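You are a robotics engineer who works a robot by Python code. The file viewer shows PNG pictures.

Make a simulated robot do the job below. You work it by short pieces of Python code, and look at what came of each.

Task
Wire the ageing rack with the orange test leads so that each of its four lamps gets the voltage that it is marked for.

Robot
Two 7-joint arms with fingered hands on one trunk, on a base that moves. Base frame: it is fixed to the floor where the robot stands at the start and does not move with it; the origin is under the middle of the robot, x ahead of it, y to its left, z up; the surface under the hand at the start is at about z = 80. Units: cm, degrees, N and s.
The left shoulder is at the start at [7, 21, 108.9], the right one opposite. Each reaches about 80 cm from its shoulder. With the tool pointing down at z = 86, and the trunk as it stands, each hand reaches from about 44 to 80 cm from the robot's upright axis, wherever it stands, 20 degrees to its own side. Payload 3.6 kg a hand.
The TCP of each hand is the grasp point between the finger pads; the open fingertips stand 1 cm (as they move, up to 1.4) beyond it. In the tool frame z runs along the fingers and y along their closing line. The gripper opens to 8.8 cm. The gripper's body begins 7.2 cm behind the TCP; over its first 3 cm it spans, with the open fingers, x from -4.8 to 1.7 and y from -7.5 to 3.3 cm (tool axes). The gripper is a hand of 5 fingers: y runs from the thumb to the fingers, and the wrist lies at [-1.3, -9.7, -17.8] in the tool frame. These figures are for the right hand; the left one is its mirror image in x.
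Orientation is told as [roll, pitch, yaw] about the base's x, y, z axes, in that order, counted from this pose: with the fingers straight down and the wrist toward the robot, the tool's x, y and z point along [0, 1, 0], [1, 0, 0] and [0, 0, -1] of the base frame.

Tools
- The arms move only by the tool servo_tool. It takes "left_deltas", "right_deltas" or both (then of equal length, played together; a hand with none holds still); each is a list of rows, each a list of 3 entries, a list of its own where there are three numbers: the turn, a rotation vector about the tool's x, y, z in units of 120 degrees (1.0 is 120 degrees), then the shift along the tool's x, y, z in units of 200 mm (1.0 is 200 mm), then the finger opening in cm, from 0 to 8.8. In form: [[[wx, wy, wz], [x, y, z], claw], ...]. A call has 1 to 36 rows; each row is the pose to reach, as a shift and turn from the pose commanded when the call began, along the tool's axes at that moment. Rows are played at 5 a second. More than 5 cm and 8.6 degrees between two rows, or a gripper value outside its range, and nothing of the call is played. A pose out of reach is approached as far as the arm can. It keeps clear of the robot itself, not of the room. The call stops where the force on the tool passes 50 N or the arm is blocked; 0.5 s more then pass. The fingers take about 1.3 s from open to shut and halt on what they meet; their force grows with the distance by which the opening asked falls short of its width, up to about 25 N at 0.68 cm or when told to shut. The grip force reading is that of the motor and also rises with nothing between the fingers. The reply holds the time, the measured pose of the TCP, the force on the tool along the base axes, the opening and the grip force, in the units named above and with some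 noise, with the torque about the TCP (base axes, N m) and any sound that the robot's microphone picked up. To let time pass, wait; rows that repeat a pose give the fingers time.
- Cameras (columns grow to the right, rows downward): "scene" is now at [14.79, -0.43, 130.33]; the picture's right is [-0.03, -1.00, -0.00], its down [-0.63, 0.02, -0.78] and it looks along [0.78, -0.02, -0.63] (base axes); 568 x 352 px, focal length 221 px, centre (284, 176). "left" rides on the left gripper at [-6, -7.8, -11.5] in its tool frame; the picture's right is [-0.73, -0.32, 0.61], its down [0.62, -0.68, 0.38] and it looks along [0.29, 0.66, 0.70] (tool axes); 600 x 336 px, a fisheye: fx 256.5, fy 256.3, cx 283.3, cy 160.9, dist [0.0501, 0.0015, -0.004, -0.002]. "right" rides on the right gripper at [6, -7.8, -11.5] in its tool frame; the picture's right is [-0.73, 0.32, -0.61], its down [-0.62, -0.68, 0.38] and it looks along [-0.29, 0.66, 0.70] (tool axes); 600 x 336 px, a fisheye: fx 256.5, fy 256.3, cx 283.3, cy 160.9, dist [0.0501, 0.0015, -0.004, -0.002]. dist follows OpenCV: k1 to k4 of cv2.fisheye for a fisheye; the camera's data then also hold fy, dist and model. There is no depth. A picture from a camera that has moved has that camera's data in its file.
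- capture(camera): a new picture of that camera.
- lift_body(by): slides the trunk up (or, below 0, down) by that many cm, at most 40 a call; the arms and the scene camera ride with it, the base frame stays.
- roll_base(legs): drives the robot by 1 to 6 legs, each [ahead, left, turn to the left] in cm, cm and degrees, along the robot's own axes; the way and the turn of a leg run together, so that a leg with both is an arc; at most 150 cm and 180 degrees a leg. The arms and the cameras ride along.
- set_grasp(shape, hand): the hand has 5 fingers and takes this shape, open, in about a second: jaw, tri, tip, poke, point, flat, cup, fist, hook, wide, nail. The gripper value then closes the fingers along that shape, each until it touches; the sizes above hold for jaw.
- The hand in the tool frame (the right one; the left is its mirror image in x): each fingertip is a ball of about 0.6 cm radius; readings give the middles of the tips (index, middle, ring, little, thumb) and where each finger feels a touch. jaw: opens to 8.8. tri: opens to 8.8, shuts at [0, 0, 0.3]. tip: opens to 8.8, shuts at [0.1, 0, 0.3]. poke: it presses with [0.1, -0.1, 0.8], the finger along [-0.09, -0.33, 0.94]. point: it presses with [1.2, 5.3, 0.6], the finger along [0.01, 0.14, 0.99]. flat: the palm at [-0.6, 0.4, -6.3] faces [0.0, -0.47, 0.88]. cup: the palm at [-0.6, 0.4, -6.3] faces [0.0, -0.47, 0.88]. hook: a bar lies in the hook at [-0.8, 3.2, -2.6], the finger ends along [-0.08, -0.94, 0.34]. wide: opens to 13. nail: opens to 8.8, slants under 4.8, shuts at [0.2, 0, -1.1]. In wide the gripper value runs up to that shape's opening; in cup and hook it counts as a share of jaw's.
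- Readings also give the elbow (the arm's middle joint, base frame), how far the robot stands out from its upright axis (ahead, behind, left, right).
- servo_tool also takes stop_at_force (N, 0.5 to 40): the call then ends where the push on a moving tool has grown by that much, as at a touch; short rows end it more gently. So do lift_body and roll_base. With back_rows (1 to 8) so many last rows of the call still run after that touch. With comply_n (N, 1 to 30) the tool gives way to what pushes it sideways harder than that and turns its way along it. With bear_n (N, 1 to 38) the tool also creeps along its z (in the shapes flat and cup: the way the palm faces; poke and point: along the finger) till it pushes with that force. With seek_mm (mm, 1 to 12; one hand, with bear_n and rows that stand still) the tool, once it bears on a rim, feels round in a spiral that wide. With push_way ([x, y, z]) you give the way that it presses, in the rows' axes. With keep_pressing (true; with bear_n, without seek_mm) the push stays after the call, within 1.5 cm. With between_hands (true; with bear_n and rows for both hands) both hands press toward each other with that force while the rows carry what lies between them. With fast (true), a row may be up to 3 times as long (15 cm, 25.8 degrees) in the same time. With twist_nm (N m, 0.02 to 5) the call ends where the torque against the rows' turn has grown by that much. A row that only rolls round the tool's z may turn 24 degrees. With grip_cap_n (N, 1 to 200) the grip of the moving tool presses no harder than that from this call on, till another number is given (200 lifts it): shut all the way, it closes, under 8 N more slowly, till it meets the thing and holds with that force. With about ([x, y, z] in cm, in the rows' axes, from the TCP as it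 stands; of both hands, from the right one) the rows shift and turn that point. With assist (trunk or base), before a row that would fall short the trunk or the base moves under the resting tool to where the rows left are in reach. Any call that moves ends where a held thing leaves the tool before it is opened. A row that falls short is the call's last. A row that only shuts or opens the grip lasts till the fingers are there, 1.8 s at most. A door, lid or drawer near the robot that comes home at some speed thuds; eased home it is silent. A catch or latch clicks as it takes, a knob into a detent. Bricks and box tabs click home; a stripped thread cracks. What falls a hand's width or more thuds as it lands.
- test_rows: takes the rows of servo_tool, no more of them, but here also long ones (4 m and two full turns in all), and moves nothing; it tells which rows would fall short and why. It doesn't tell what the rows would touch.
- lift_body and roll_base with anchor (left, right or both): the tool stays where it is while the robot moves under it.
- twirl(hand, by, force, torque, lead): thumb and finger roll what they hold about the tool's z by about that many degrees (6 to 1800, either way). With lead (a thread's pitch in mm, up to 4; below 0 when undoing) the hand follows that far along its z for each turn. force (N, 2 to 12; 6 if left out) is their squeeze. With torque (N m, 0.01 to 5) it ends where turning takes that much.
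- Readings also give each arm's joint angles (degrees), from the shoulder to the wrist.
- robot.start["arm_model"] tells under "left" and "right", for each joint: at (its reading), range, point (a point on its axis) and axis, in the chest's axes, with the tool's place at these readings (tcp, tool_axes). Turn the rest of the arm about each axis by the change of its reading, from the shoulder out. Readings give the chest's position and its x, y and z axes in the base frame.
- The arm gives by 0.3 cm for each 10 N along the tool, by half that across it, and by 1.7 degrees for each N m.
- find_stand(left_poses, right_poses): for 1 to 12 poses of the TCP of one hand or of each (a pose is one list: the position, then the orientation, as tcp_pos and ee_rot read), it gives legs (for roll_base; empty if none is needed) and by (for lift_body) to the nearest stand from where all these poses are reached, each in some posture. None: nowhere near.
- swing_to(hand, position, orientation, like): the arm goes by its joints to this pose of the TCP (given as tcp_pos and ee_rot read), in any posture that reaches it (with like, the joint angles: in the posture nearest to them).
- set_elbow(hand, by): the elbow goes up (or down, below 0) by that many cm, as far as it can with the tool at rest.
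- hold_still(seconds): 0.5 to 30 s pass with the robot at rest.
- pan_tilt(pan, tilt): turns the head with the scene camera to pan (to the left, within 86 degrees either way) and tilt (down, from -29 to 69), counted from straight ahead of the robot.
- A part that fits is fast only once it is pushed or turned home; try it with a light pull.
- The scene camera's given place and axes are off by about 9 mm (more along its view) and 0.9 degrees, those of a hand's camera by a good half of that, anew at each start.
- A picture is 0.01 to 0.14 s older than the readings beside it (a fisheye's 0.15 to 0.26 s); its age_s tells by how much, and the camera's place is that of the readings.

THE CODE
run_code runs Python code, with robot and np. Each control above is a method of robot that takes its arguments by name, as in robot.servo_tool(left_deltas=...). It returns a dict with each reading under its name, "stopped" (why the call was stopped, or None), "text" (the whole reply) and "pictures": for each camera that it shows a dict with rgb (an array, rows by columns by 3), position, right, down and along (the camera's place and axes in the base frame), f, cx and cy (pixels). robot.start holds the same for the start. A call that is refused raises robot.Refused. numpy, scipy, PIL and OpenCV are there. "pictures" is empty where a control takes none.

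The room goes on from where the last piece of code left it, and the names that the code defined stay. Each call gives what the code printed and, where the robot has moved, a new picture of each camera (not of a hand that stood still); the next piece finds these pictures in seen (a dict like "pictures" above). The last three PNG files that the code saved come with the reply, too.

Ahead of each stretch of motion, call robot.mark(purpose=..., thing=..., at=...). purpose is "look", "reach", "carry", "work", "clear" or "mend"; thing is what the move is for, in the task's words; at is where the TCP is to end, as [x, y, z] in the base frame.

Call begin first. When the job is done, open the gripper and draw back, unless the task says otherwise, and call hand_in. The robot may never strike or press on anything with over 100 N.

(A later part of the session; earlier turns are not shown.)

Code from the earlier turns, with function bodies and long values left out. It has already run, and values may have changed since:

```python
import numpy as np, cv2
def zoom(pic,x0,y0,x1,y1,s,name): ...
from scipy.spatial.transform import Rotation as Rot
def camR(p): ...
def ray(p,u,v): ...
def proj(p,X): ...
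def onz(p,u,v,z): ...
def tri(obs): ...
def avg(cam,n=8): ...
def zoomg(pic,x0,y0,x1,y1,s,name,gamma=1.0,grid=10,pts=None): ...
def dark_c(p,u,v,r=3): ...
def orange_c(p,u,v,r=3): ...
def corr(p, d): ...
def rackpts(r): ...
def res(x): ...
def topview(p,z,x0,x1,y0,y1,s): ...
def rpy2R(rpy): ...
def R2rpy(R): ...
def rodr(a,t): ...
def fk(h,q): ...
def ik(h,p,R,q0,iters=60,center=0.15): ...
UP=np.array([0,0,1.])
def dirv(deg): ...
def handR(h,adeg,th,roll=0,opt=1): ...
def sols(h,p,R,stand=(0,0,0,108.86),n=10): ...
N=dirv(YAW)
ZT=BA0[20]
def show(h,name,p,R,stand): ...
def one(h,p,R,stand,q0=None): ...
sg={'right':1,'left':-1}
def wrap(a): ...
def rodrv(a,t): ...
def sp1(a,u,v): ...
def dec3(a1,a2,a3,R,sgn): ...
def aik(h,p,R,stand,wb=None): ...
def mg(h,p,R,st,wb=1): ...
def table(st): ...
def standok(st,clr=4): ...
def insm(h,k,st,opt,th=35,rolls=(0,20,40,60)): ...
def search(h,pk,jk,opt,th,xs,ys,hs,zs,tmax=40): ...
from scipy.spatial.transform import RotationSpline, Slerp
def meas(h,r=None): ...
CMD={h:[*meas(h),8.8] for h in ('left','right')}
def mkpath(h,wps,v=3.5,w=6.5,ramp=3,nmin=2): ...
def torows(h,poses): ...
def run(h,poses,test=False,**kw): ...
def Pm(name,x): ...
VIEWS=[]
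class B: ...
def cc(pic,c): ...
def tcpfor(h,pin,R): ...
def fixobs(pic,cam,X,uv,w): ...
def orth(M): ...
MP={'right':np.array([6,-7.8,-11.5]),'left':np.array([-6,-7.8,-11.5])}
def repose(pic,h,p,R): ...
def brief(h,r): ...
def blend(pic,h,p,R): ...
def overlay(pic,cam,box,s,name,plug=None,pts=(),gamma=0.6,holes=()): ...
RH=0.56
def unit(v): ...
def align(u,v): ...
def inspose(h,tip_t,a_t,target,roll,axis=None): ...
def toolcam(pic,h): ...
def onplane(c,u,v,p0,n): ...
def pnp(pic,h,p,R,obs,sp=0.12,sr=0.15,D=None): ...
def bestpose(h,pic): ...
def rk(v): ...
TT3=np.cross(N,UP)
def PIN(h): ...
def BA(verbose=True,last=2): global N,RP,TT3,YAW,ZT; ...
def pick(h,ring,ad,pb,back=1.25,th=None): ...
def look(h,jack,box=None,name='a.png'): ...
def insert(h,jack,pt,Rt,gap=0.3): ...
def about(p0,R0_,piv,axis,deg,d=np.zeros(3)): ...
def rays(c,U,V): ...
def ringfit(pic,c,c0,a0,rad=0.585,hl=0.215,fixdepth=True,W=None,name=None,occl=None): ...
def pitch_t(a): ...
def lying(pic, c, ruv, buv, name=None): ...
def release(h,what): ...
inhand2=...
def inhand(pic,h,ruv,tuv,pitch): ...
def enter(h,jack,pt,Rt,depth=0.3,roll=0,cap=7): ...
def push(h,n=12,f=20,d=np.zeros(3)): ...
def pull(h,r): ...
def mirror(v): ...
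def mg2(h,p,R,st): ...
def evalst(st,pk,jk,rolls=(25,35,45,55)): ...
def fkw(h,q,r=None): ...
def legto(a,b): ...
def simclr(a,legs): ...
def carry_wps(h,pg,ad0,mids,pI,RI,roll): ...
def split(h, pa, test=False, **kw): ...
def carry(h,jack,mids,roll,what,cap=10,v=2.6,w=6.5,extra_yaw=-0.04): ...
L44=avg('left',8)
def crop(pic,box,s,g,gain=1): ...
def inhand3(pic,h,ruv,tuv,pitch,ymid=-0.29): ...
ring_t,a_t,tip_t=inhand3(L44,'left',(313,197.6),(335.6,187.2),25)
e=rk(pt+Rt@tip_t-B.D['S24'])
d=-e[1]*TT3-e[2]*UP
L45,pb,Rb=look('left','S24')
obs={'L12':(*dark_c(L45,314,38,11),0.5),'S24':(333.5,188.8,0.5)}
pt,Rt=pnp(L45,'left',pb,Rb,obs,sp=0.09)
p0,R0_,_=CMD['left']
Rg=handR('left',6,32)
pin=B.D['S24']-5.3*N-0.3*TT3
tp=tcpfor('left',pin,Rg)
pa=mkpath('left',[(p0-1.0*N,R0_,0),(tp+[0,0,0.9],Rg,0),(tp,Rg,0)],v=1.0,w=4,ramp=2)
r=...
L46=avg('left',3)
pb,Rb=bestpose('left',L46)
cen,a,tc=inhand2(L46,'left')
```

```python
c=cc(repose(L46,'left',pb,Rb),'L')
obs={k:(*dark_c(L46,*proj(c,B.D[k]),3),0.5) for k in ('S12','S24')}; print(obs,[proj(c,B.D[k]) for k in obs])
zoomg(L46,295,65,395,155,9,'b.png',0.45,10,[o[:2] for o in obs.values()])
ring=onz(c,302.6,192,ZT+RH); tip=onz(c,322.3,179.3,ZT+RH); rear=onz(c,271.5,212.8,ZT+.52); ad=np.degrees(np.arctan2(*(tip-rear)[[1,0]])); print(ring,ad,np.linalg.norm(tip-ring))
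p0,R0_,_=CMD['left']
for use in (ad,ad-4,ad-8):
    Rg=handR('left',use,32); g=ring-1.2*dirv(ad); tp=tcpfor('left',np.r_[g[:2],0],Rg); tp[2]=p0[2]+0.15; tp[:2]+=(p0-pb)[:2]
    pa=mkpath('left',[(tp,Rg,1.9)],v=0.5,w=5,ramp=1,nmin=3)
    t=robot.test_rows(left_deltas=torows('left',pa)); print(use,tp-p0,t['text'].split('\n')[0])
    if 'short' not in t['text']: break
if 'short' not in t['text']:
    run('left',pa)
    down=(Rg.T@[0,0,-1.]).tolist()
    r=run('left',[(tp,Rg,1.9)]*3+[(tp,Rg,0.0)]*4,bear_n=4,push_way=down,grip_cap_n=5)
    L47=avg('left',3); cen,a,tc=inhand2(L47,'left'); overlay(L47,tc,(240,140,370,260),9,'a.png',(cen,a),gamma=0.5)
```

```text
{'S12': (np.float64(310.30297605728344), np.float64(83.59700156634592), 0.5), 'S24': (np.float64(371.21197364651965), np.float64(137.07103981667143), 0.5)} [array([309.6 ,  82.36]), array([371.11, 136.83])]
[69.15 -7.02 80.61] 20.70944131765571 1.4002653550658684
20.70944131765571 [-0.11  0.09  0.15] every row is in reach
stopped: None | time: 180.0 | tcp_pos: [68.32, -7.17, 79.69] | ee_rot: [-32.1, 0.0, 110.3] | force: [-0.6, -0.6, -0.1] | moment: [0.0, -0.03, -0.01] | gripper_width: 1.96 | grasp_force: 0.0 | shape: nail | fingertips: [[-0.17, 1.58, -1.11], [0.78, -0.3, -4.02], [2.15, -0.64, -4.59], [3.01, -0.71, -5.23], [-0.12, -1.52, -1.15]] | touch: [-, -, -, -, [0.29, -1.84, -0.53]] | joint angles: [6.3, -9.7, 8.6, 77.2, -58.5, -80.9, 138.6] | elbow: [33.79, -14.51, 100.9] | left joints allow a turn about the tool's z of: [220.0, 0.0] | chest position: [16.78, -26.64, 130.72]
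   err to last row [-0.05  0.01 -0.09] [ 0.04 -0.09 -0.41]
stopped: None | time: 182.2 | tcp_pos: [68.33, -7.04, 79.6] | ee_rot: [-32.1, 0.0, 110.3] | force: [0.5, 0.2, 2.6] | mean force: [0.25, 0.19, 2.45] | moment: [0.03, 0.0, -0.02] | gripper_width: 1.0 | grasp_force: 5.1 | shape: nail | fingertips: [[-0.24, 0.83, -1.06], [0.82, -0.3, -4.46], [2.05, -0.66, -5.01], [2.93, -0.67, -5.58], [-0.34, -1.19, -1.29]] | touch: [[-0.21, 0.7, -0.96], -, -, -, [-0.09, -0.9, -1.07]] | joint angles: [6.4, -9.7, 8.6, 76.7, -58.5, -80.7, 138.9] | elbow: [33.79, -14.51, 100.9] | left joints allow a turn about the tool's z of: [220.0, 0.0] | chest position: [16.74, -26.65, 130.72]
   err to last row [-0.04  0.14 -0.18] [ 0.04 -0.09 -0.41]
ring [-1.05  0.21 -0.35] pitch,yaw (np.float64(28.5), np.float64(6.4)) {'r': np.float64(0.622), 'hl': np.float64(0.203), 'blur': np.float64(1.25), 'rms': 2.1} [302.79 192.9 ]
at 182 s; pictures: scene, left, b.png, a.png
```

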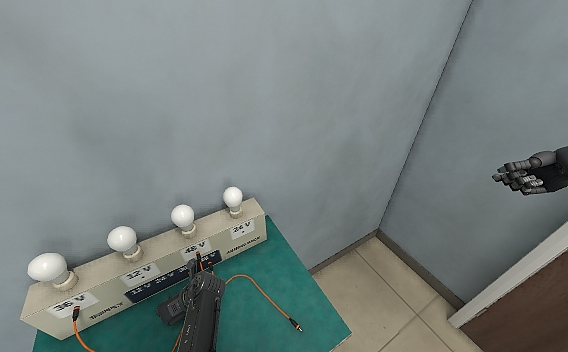

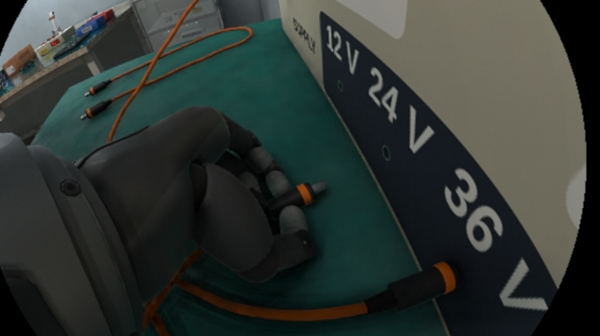

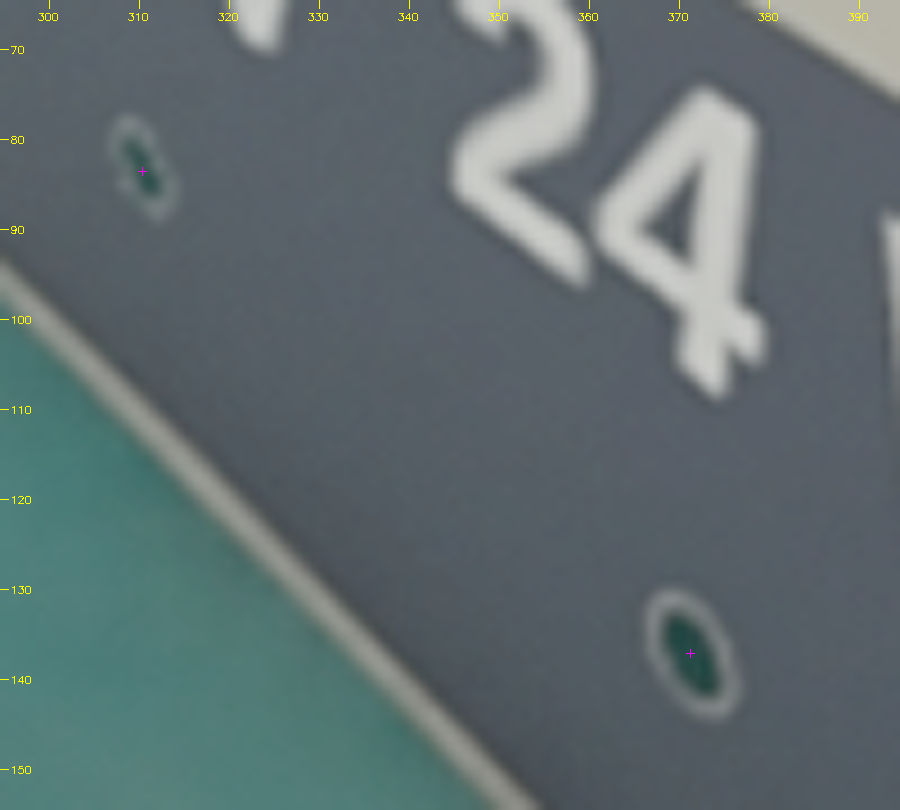

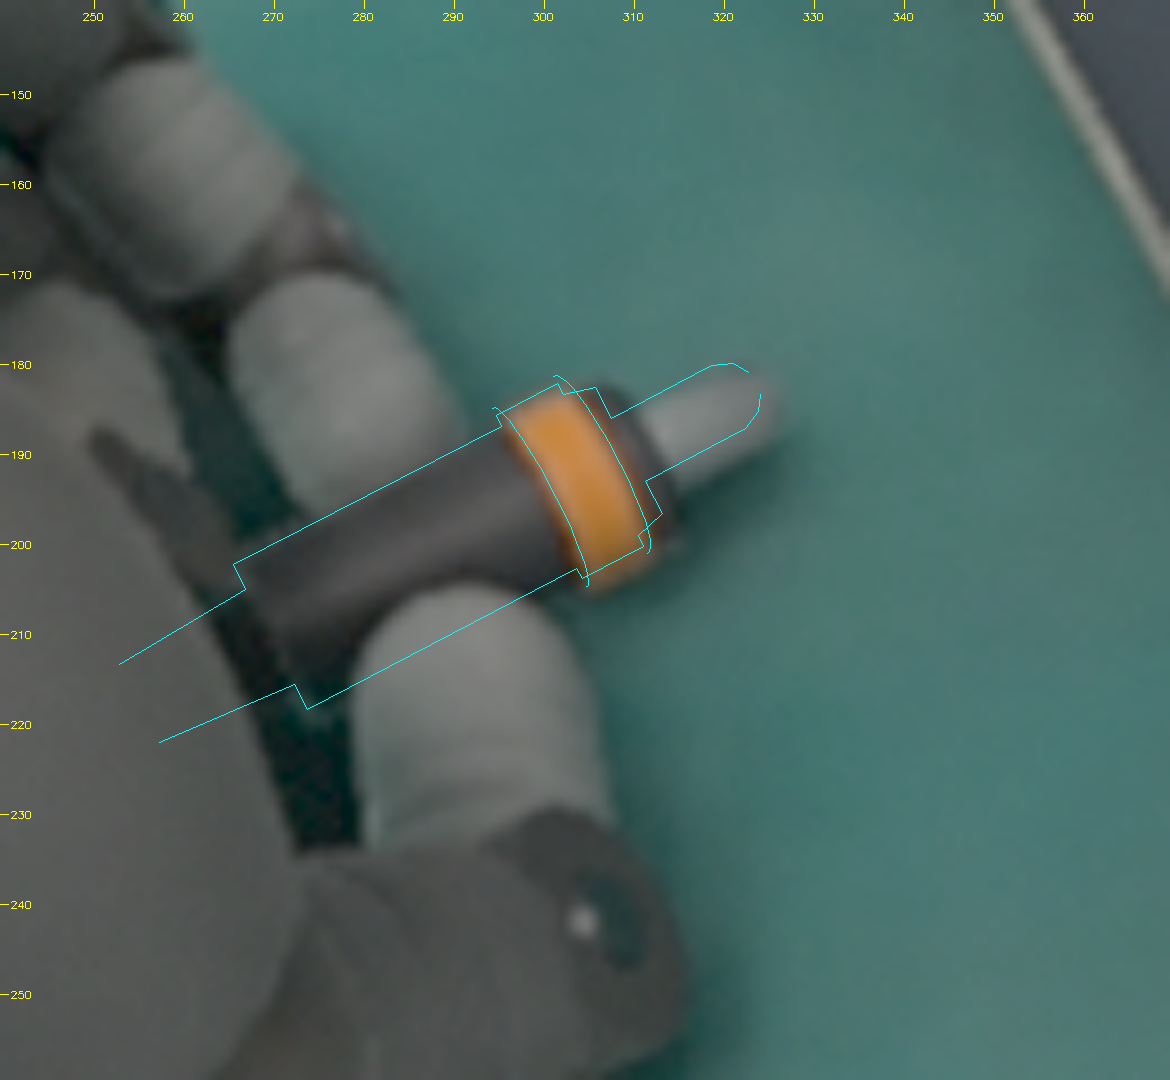

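```python
VIEWS.append(dict(pic=repose(L46,'left',*[pb,Rb]),cam='L',obs=dict(obs))); BA(last=1)
ring_t,a_t,tip_t=inhand3(L47,'left',(303.3,193.6),(326.6,182.6),30.5,ymid=-0.2)
a_v=unit(a_t+[0,-0.03,0]); tip_v=ring_t+1.42*a_v+[0,-0.07,0]
pI,RI=inspose('left',tip_v,a_v,B.D['S24']-0.5*N+0.08*UP,20)
p0,Rg,_=CMD['left']
pa=mkpath('left',[(p0+[0,0,1.3],Rg,0),(pI-0.8*N,RI,0),(pI,RI,0)],v=0.8,w=3.5,ramp=2)
t=run('left',pa+[(pI+2.2*N,RI,0)],test=True)
if 'short' not in t['text']:
    robot.mark(purpose='carry',thing='plug of the orange test lead to the 24 V supply jack',at=pI.round(1).tolist())
    r=run('left',pa+pa[-1:],grip_cap_n=10)
    L48p,pb,Rb=look('left','S24'); cen,a,tc=inhand2(L48p,'left'); zoomg(L48p,260,0,400,120,7,'b.png',0.5,10)
```

```text
cost 35.6 281
S [-0.24  0.78  0.89] [0.38 0.08 0.08] sd [0.22 0.28 0.16] [0.23 0.18 0.14]
R [0.11 0.04 0.41] [-0.58 -0.34  0.3 ] sd [0.04 0.05 0.07] [0.1  0.1  0.11]
L [-0.47  0.04  0.1 ] [-0.23 -0.11  0.26] sd [0.04 0.05 0.08] [0.14 0.12 0.13]
rack [73.98 -9.62 80.05  0.23 61.61 14.8  15.   10.27  6.39  3.02] 13.25 sd [0.05 0.05 0.04 0.   0.13 0.08 0.03 0.04 0.02 0.05]
(11, 'L', {'S12': [-0.2, -0.4], 'S24': [0.1, 0.3]}) [-0.02 -0.01 -0.04]
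dz -0.33 pinch [-0.42 -0.2  -1.23] ring [-1.23 -0.13 -0.75] a (np.float64(30.5), np.float64(4.4)) len 1.45
12 rows: left hand would fall short: row 2 (row 2: the arm would meet the robot's body; short by 0.5 cm and 0.0 degrees; another posture of the arm reaches the last pose; with assist the robot looks for a place from which the rows are in reach)
left fingertips at the last pose, as now bent (base frame): [[72.4, -5.8, 82.5], [69.9, -6.6, 85.1], [68.6, -7.2, 85.0], [67.5, -7.5, 85.0], [72.7, -7.7, 83.4]]
at 182 s; pictures: scene
```

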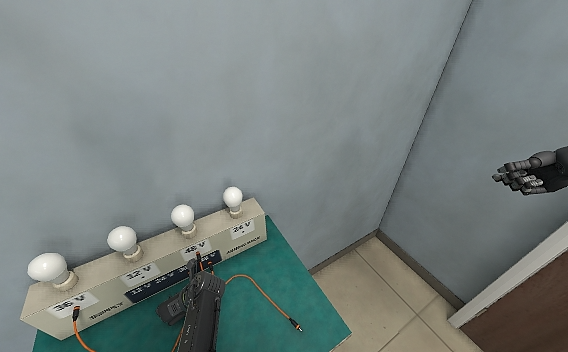

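```python
sl=Slerp([0,1],Rot.from_matrix([Rg,RI]))
pa=mkpath('left',[(p0+[0.15,0,1.2],sl(0.3).as_matrix(),0),(pI-0.8*N,RI,0),(pI,RI,0)],v=0.8,w=3.5,ramp=2)
t=run('left',pa+[(pI+2.2*N,RI,0)],test=True)
if 'short' not in t['text']:
    robot.mark(purpose='carry',thing='plug of the orange test lead to the 24 V supply jack',at=pI.round(1).tolist())
    r=run('left',pa+pa[-1:],grip_cap_n=10)
    L48p,pb,Rb=look('left','S24'); cen,a,tc=inhand2(L48p,'left'); zoomg(L48p,260,0,400,120,7,'b.png',0.5,10)
```

```text
10 rows: every row is in reach
left fingertips at the last pose, as now bent (base frame): [[72.4, -5.8, 82.5], [69.9, -6.6, 85.1], [68.6, -7.2, 85.0], [67.5, -7.5, 85.0], [72.7, -7.7, 83.4]]
stopped: None | time: 184.4 | tcp_pos: [70.91, -7.37, 81.62] | ee_rot: [-31.2, 19.9, 100.7] | force: [0.0, 0.1, -1.7] | moment: [-0.02, 0.0, 0.04] | gripper_width: 0.71 | grasp_force: 4.5 | shape: nail | fingertips: [[-0.3, 0.79, -1.08], [0.68, -0.21, -4.8], [2.11, -0.51, -5.43], [3.1, -0.55, -5.81], [-0.23, -1.15, -1.15]] | touch: [[-0.29, 0.38, -1.04], -, -, -, [-0.24, -0.72, -1.13]] | joint angles: [0.7, 0.1, 6.8, 92.2, -27.8, -76.4, 127.9] | elbow: [32.47, -8.85, 100.5] | left joints allow a turn about the tool's z of: [200.0, -20.0] | chest position: [16.78, -26.62, 130.76]
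   err to last row [ 0.13 -0.05 -0.25] [0.13 0.29 0.2 ]
pred {'L12': [307.9, 18.2], 'S12': [287.7, 92.5], 'S24': [334.3, 178.7], 'S36': [387.1, 284.7]}
tip-hole [-0.49  0.   -0.1 ]
ring [-1.08 -0.06 -0.33] pitch,yaw (np.float64(26.7), np.float64(0.4)) {'r': np.float64(0.566), 'hl': np.float64(0.208), 'blur': np.float64(1.24), 'rms': 1.0} [305.09 196.38]
at 184 s; pictures: scene, left, a.png, b.png
```

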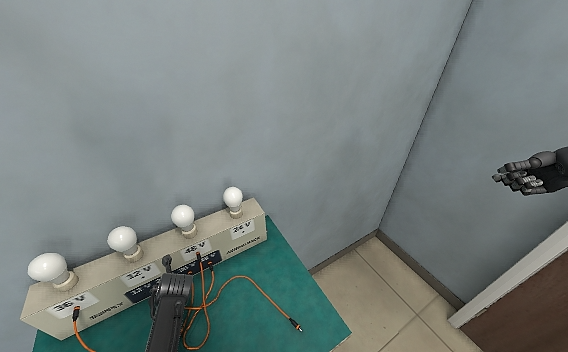

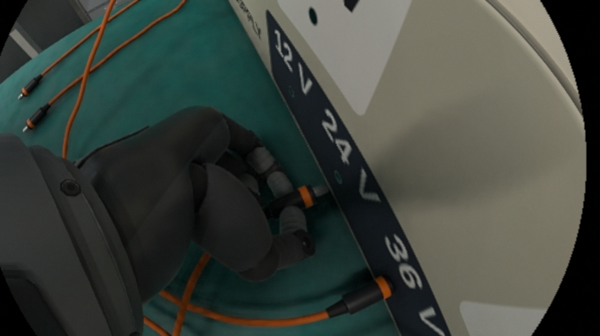

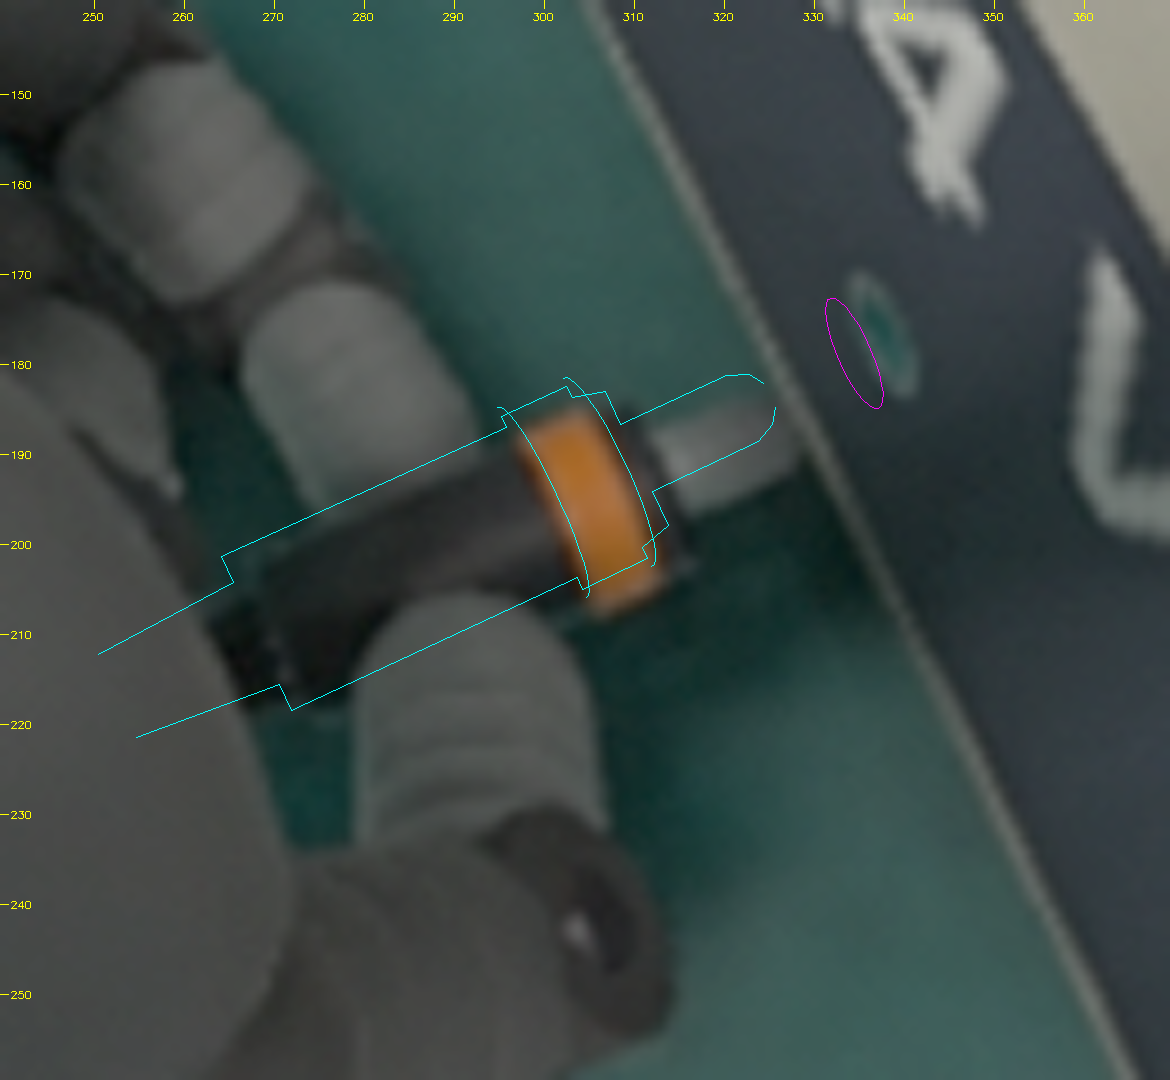

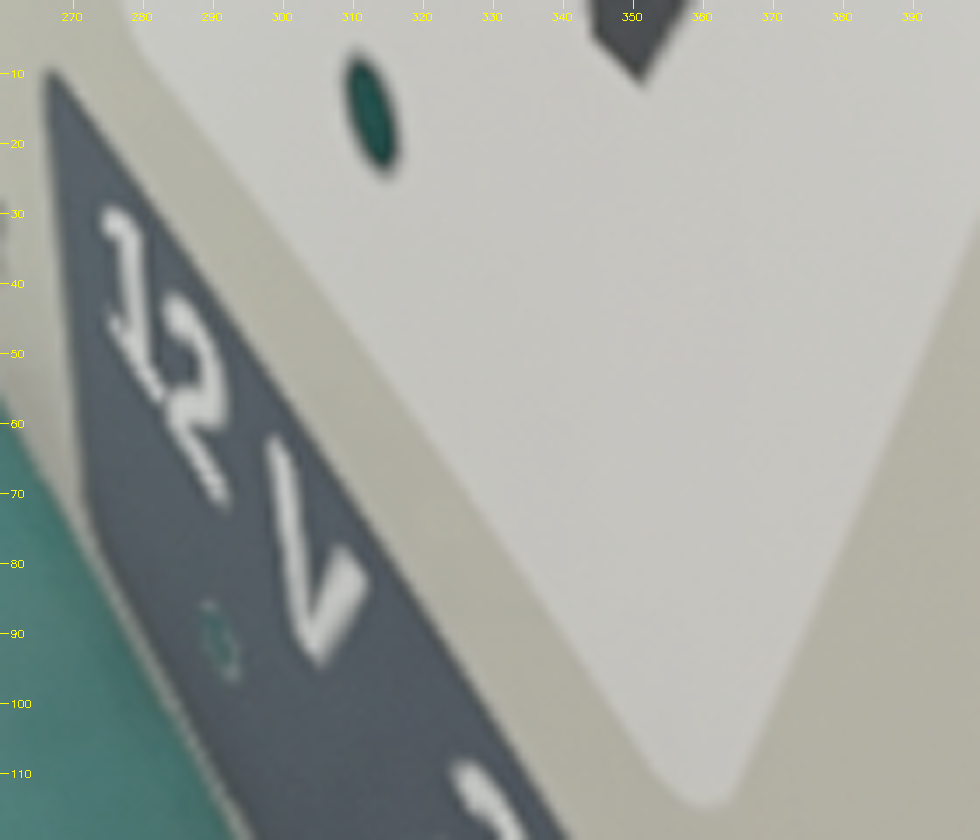

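```python
def aim(h,jack,pt,Rt,gap=0.2,roll=0,cap=10,rot=1.0):
    e=rk(pt+Rt@tip_t-B.D[jack]); print('tip-hole',e,'axis',rk(Rt@a_t))
    p0,R0_,_=CMD[h]; dR=rodr(N,np.radians(roll*sg[h]))@Rot.from_rotvec(rot*Rot.from_matrix(align(Rt@a_t,N)).as_rotvec()).as_matrix(); R1_=dR@R0_
    d=(-gap-e[0])*N-e[1]*TT3-e[2]*UP+(R0_-R1_)@tip_t
    pa=mkpath(h,[(p0+d,R1_,0)],v=0.4,w=3,ramp=1)
    return run(h,pa+pa[-1:],grip_cap_n=cap)
ring_t,a_t,tip_t=inhand3(L48p,'left',(305.1,196.4),(328.6,186.6),28.3,ymid=-0.22)
obs={'L12':(*dark_c(L48p,312.7,16,11),0.5),'S24':(337.9,176.8,0.4),'S12':(291.2,91.2,0.5)}
pt,Rt=pnp(L48p,'left',pb,Rb,obs,sp=0.12)
robot.mark(purpose='work',thing='plug into the 24 V supply jack',at=(CMD['left'][0]+1.6*N).round(1).tolist())
r=aim('left','S24',pt,Rt)
L49,pb,Rb=look('left','S24'); cen,a,tc=inhand2(L49,'left'); zoomg(L49,260,0,400,120,7,'b.png',0.5,10); zoomg(L49,280,160,355,220,15,'c.png',0.45,5)
```

```text
dz -0.11 pinch [-0.3  -0.22 -1.05] ring [-1.18 -0.22 -0.57] a (np.float64(28.3), np.float64(-0.2)) len 1.41
pnp dp [-0.21 -0.05 -0.04] dr [0.04 0.05 0.03] res [ 0.39  0.16 -0.12  0.21 -0.94 -0.35]
tip-hole [-0.67  0.25 -0.2 ] axis [1.   0.03 0.05]
stopped: None | time: 185.5 | tcp_pos: [71.13, -7.12, 82.0] | ee_rot: [-28.0, 20.0, 103.6] | force: [-0.5, 0.6, -0.9] | moment: [0.0, -0.02, 0.0] | gripper_width: 0.71 | grasp_force: 4.6 | shape: nail | fingertips: [[-0.3, 0.79, -1.08], [0.68, -0.21, -4.8], [2.11, -0.51, -5.43], [3.1, -0.55, -5.81], [-0.23, -1.15, -1.15]] | touch: [[-0.27, 0.49, -0.97], -, -, -, [-0.2, -0.73, -1.06]] | joint angles: [3.3, -0.1, 7.9, 91.0, -26.9, -80.4, 126.4] | elbow: [33.82, -9.15, 100.36] | left joints allow a turn about the tool's z of: [240.0, -10.0] | chest position: [16.77, -26.62, 130.76]
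   err to last row [-0.02 -0.06 -0.17] [0.05 0.43 0.16]
pred {'L12': [295.1, 31.1], 'S12': [286.5, 98.7], 'S24': [329.3, 186.9], 'S36': [377.7, 294.0]}
tip-hole [-0.04 -0.01  0.09]
ring [-1.09 -0.06 -0.34] pitch,yaw (np.float64(26.0), np.float64(0.4)) {'r': np.float64(0.558), 'hl': np.float64(0.21), 'blur': np.float64(1.24), 'rms': 0.8} [305.05 196.27]
at 185 s; pictures: scene, left, a.png, b.png, c.png
```

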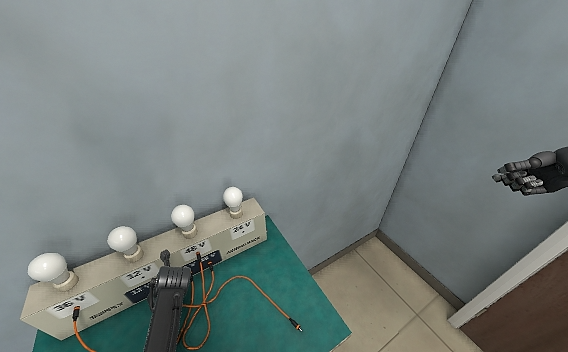

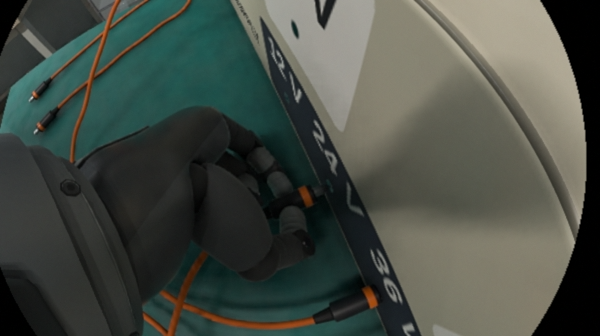

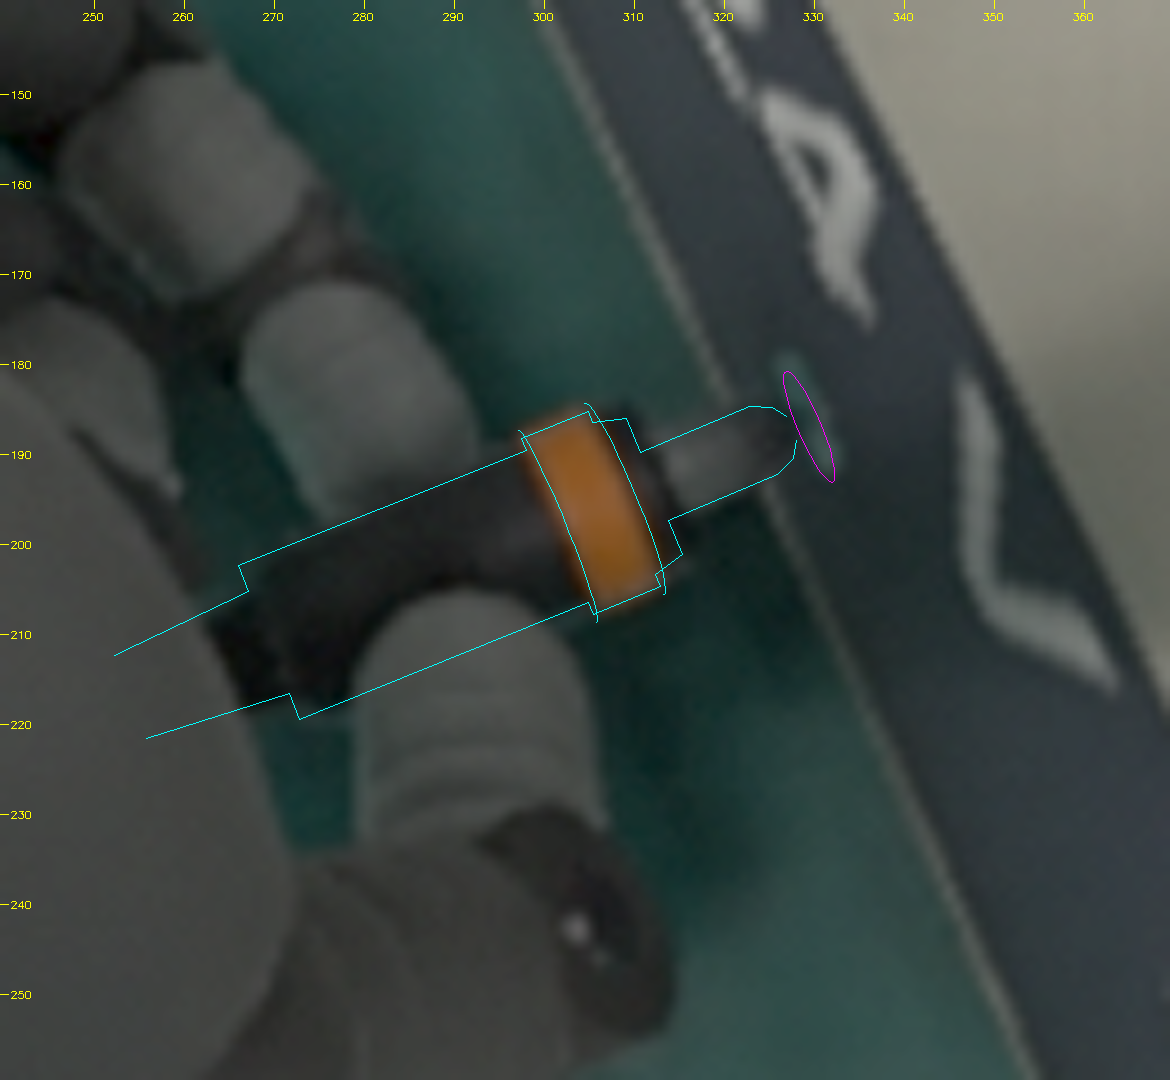

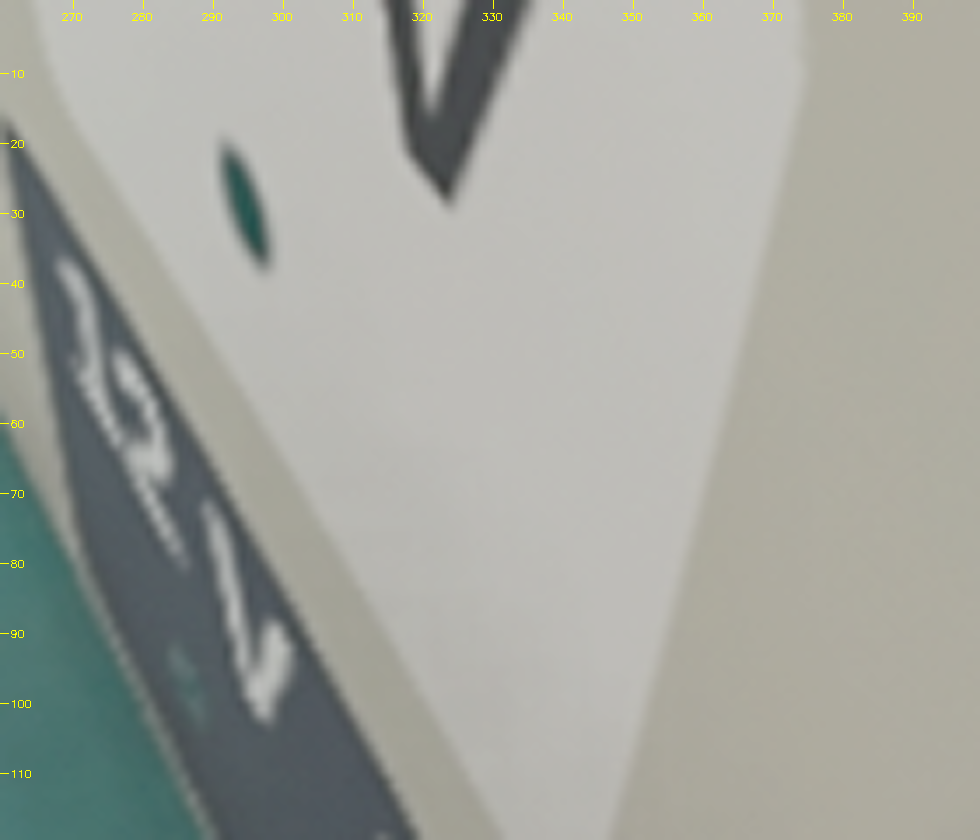

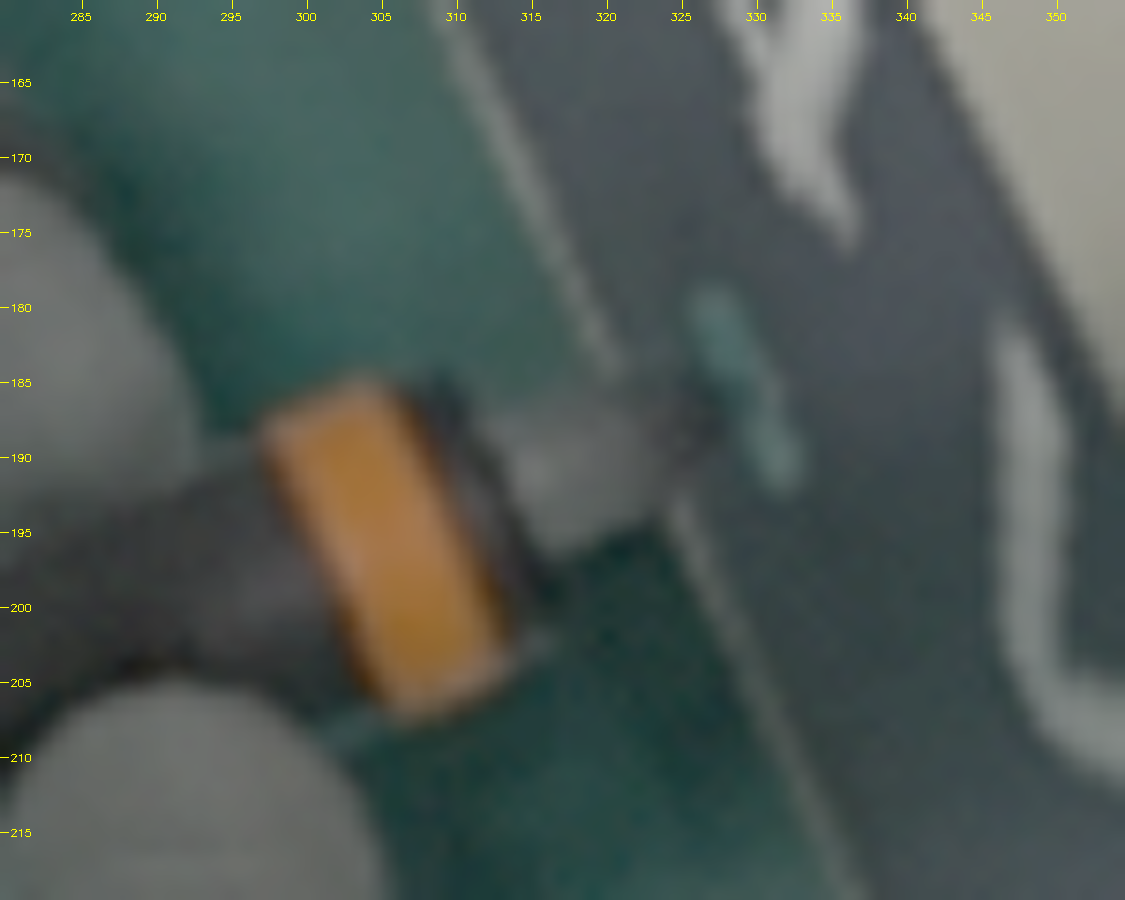

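```python
obs={'L12':(*dark_c(L49,294.7,29,11),0.5),'S24':(329.3,185.5,0.4),'S12':(286.4,97.6,0.6)}
pt,Rt=pnp(L49,'left',pb,Rb,obs,sp=0.12)
ring_t,a_t,tip_t=inhand3(L49,'left',(305.1,196.3),(328.6,186.6),28.0,ymid=-0.22)
e=rk(pt+Rt@tip_t-B.D['S24']); print(e, 'cam',rk(pt+Rt@MP['left']+(1.3-e[0])*N-(B.D['S24']*[1,1,0]+[0,0,B.D['TL'][2]])))
def slidein(h,e,depth=0.38,cap=10):
    p0,R0_,_=CMD[h]; d=-e[1]*TT3-e[2]*UP
    r=run(h,[(p0+d,R0_,0)]+[(p0+d+u*(depth-e[0])*N,R0_,0) for u in (0.33,0.66,1,1,1)],grip_cap_n=cap)
    F=rk(np.array(r[h+'_mean force'])); print('force',F); return F
F=slidein('left',e)
L50,pb,Rb=look('left','S24'); zoomg(L50,280,160,355,220,15,'c.png',0.45,5)
```

```text
pnp dp [-0.   -0.06 -0.04] dr [ 0.01  0.03 -0.01] res [ 0.17  0.09 -0.11  0.12 -0.15 -0.17]
dz -0.13 pinch [-0.31 -0.22 -1.06] ring [-1.19 -0.23 -0.59] a (np.float64(28.0), np.float64(-0.6)) len 1.41
[-0.06  0.06  0.08] cam [-1.01  3.1   2.05]
stopped: None | time: 187.2 | tcp_pos: [71.43, -7.09, 81.95] | ee_rot: [-28.1, 19.9, 103.4] | force: [-2.3, -1.0, -0.6] | mean force: [-2.4, -1.15, -0.33] | moment: [0.03, 0.0, 0.0] | gripper_width: 0.72 | grasp_force: 10.3 | shape: nail | fingertips: [[-0.32, 0.67, -1.1], [0.64, -0.21, -4.89], [2.17, -0.37, -5.51], [3.11, -0.41, -5.86], [-0.28, -1.11, -1.17]] | touch: [[-0.29, 0.42, -1.1], -, -, -, [-0.24, -0.7, -0.97]] | joint angles: [4.0, 0.2, 8.2, 90.0, -26.8, -80.0, 126.4] | elbow: [33.89, -8.8, 100.53] | left joints allow a turn about the tool's z of: [240.0, -10.0] | chest position: [16.86, -26.57, 130.72]
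   err to last row [-0.13 -0.19 -0.14] [ 0.17  0.36 -0.  ]
force [-2.6   0.57 -0.33]
pred {'L12': [285.0, 33.0], 'S12': [280.5, 100.7], 'S24': [323.0, 190.2], 'S36': [371.6, 298.6]}
tip-hole [ 0.38 -0.06  0.02]
at 187 s; pictures: scene, left, a.png, c.png
```

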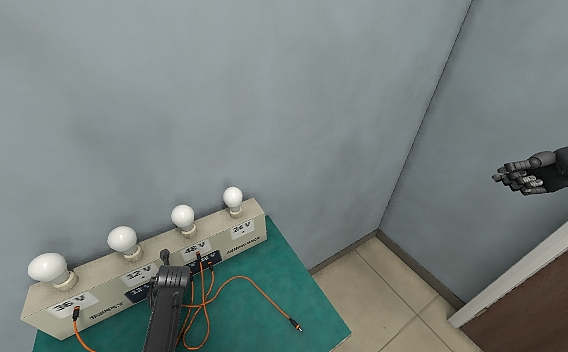

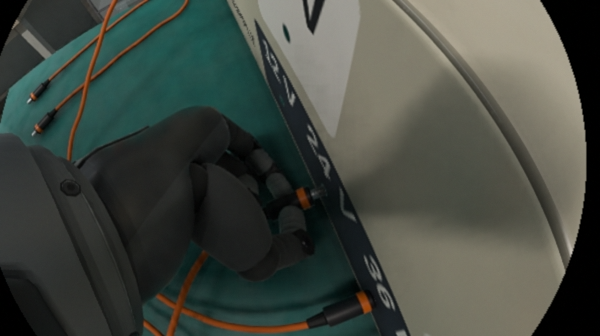

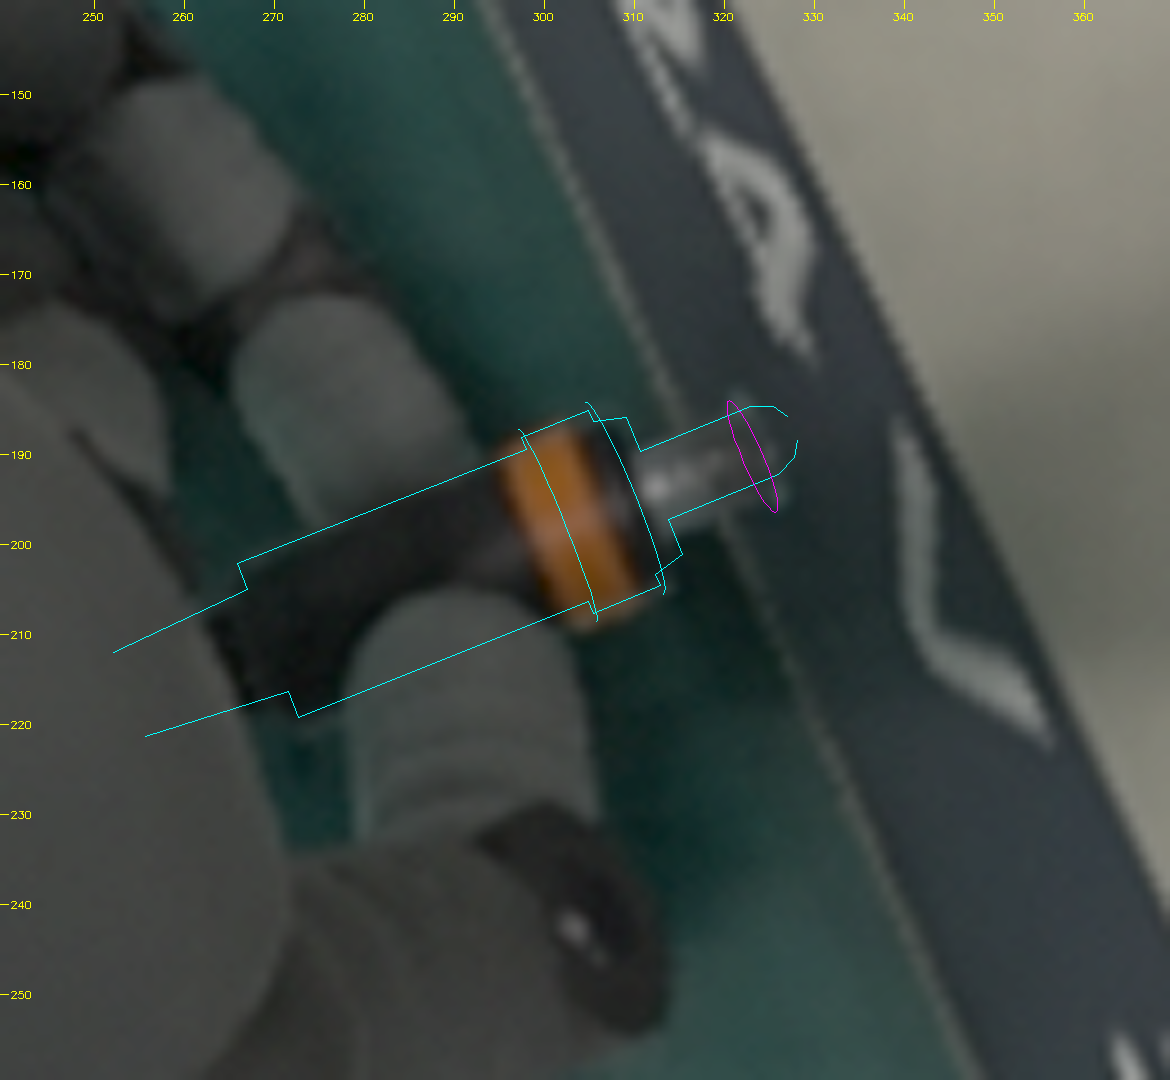

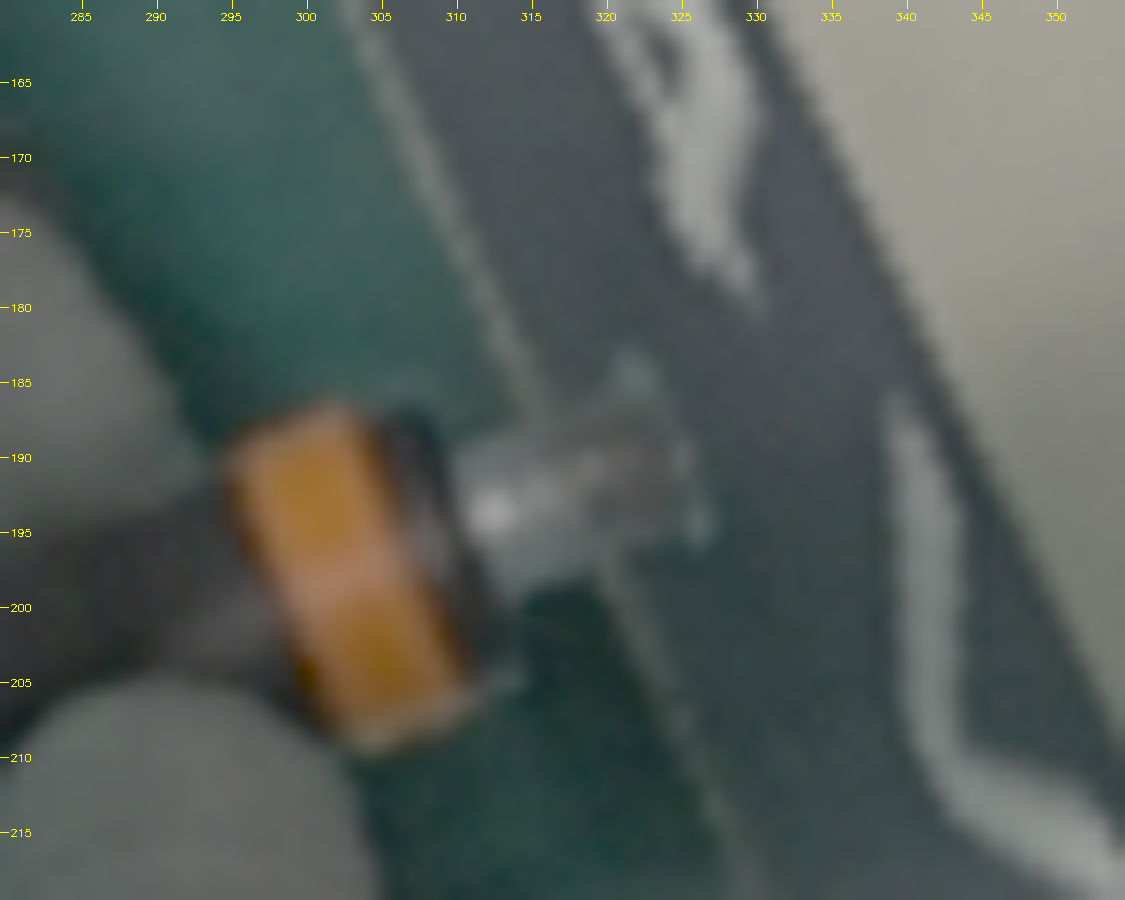

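```python
robot.mark(purpose='work',thing='24 V lead, supply plug',at=(CMD['left'][0]+0.9*N).round(1).tolist())
r=push('left',n=11,f=19)
print(r['text'][:900])
if 'snap' in r['text']:
    pull('left',r)
pic,pb,Rb=look('left','S24')
```

```text
stopped: None | time: 189.8 | tcp_pos: [72.04, -6.88, 81.96] | ee_rot: [-28.1, 19.9, 103.6] | force: [-14.8, -6.2, 1.1] | mean force: [-11.99, -4.58, -0.5] | moment: [0.09, -0.19, 0.04] | gripper_width: 0.48 | grasp_force: 25.0 | shape: nail | fingertips: [[-0.32, 0.67, -1.1], [0.64, -0.21, -4.89], [2.17, -0.37, -5.51], [3.11, -0.41, -5.86], [0.13, -0.91, -1.12]] | touch: [[-0.19, 0.45, -0.99], -, -, -, [-0.08, -0.71, -1.02]] | joint angles: [5.5, 0.5, 8.6, 87.9, -26.5, -79.5, 126.3] | elbow: [35.02, -9.04, 100.45] | left joints allow a turn about the tool's z of: [240.0, -10.0] | chest position: [16.59, -26.81, 130.71]
   err to last row [ 0.48  0.02 -0.13] [0.17 0.36 0.2 ]
went [ 0.64 -0.06  0.01] force [-15.83   2.64   1.1 ]
time: 189.8
left_tcp_pos: [72.04, -6.88, 81.96]
left_ee_rot: [-28.1, 19.9, 103.6]
left_force: [-14.8, -6.2, 1.1]
left_mean force: [-11.99, -4.58, -0.5]
left_moment: [0.09, -0.19, 0.04]
left_gripper_width: 0.48
left_grasp_force: 25.0
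left_shape: nail
left_fingertips: [[-0.32, 0.67, -1.1], [0.64, -0.21, -4.89], [2.17, -0.37, -5.51], [3.11, -0.41, -5.86], [0.13, -0.91, -1.12]]
left_touch: [[-0.19, 0.45, -0.99], -, -, -, [-0.08, -0.71, -1.02]]
left_joint angles: [5.5, 0.5, 8.6, 87.9, -26.5, -79.5, 126.3]
left_elbow: [35.02, -9.04, 100.45]
right_tcp_pos: [50.94, -80.53, 123.7]
right_ee_rot: [45.7, 50.0, -65.1]
right_force: [0.6, 0.1, -0.3]
right_mean force: [0.0, 0.07, 0.13]
right_moment: [0.0, 0.04, -0.01]
right_gripper_width: 2.33
right_grasp_force: 0.0
right_shape: nail
right_fingertips: [[0.13, 1.79, -0.99], [-0.71, -0.27, -4.03], [-2.17, -0.62, -4.71], [-2.92, -0.71, -5.22], [0.2, -1.77,
pred {'L12': [270.9, 35.4], 'S12': [272.9, 102.4], 'S24': [314.1, 192.7], 'S36': [362.1, 302.4]}
tip-hole [ 0.89 -0.01 -0.02]
at 190 s; pictures: scene, left, a.png
```

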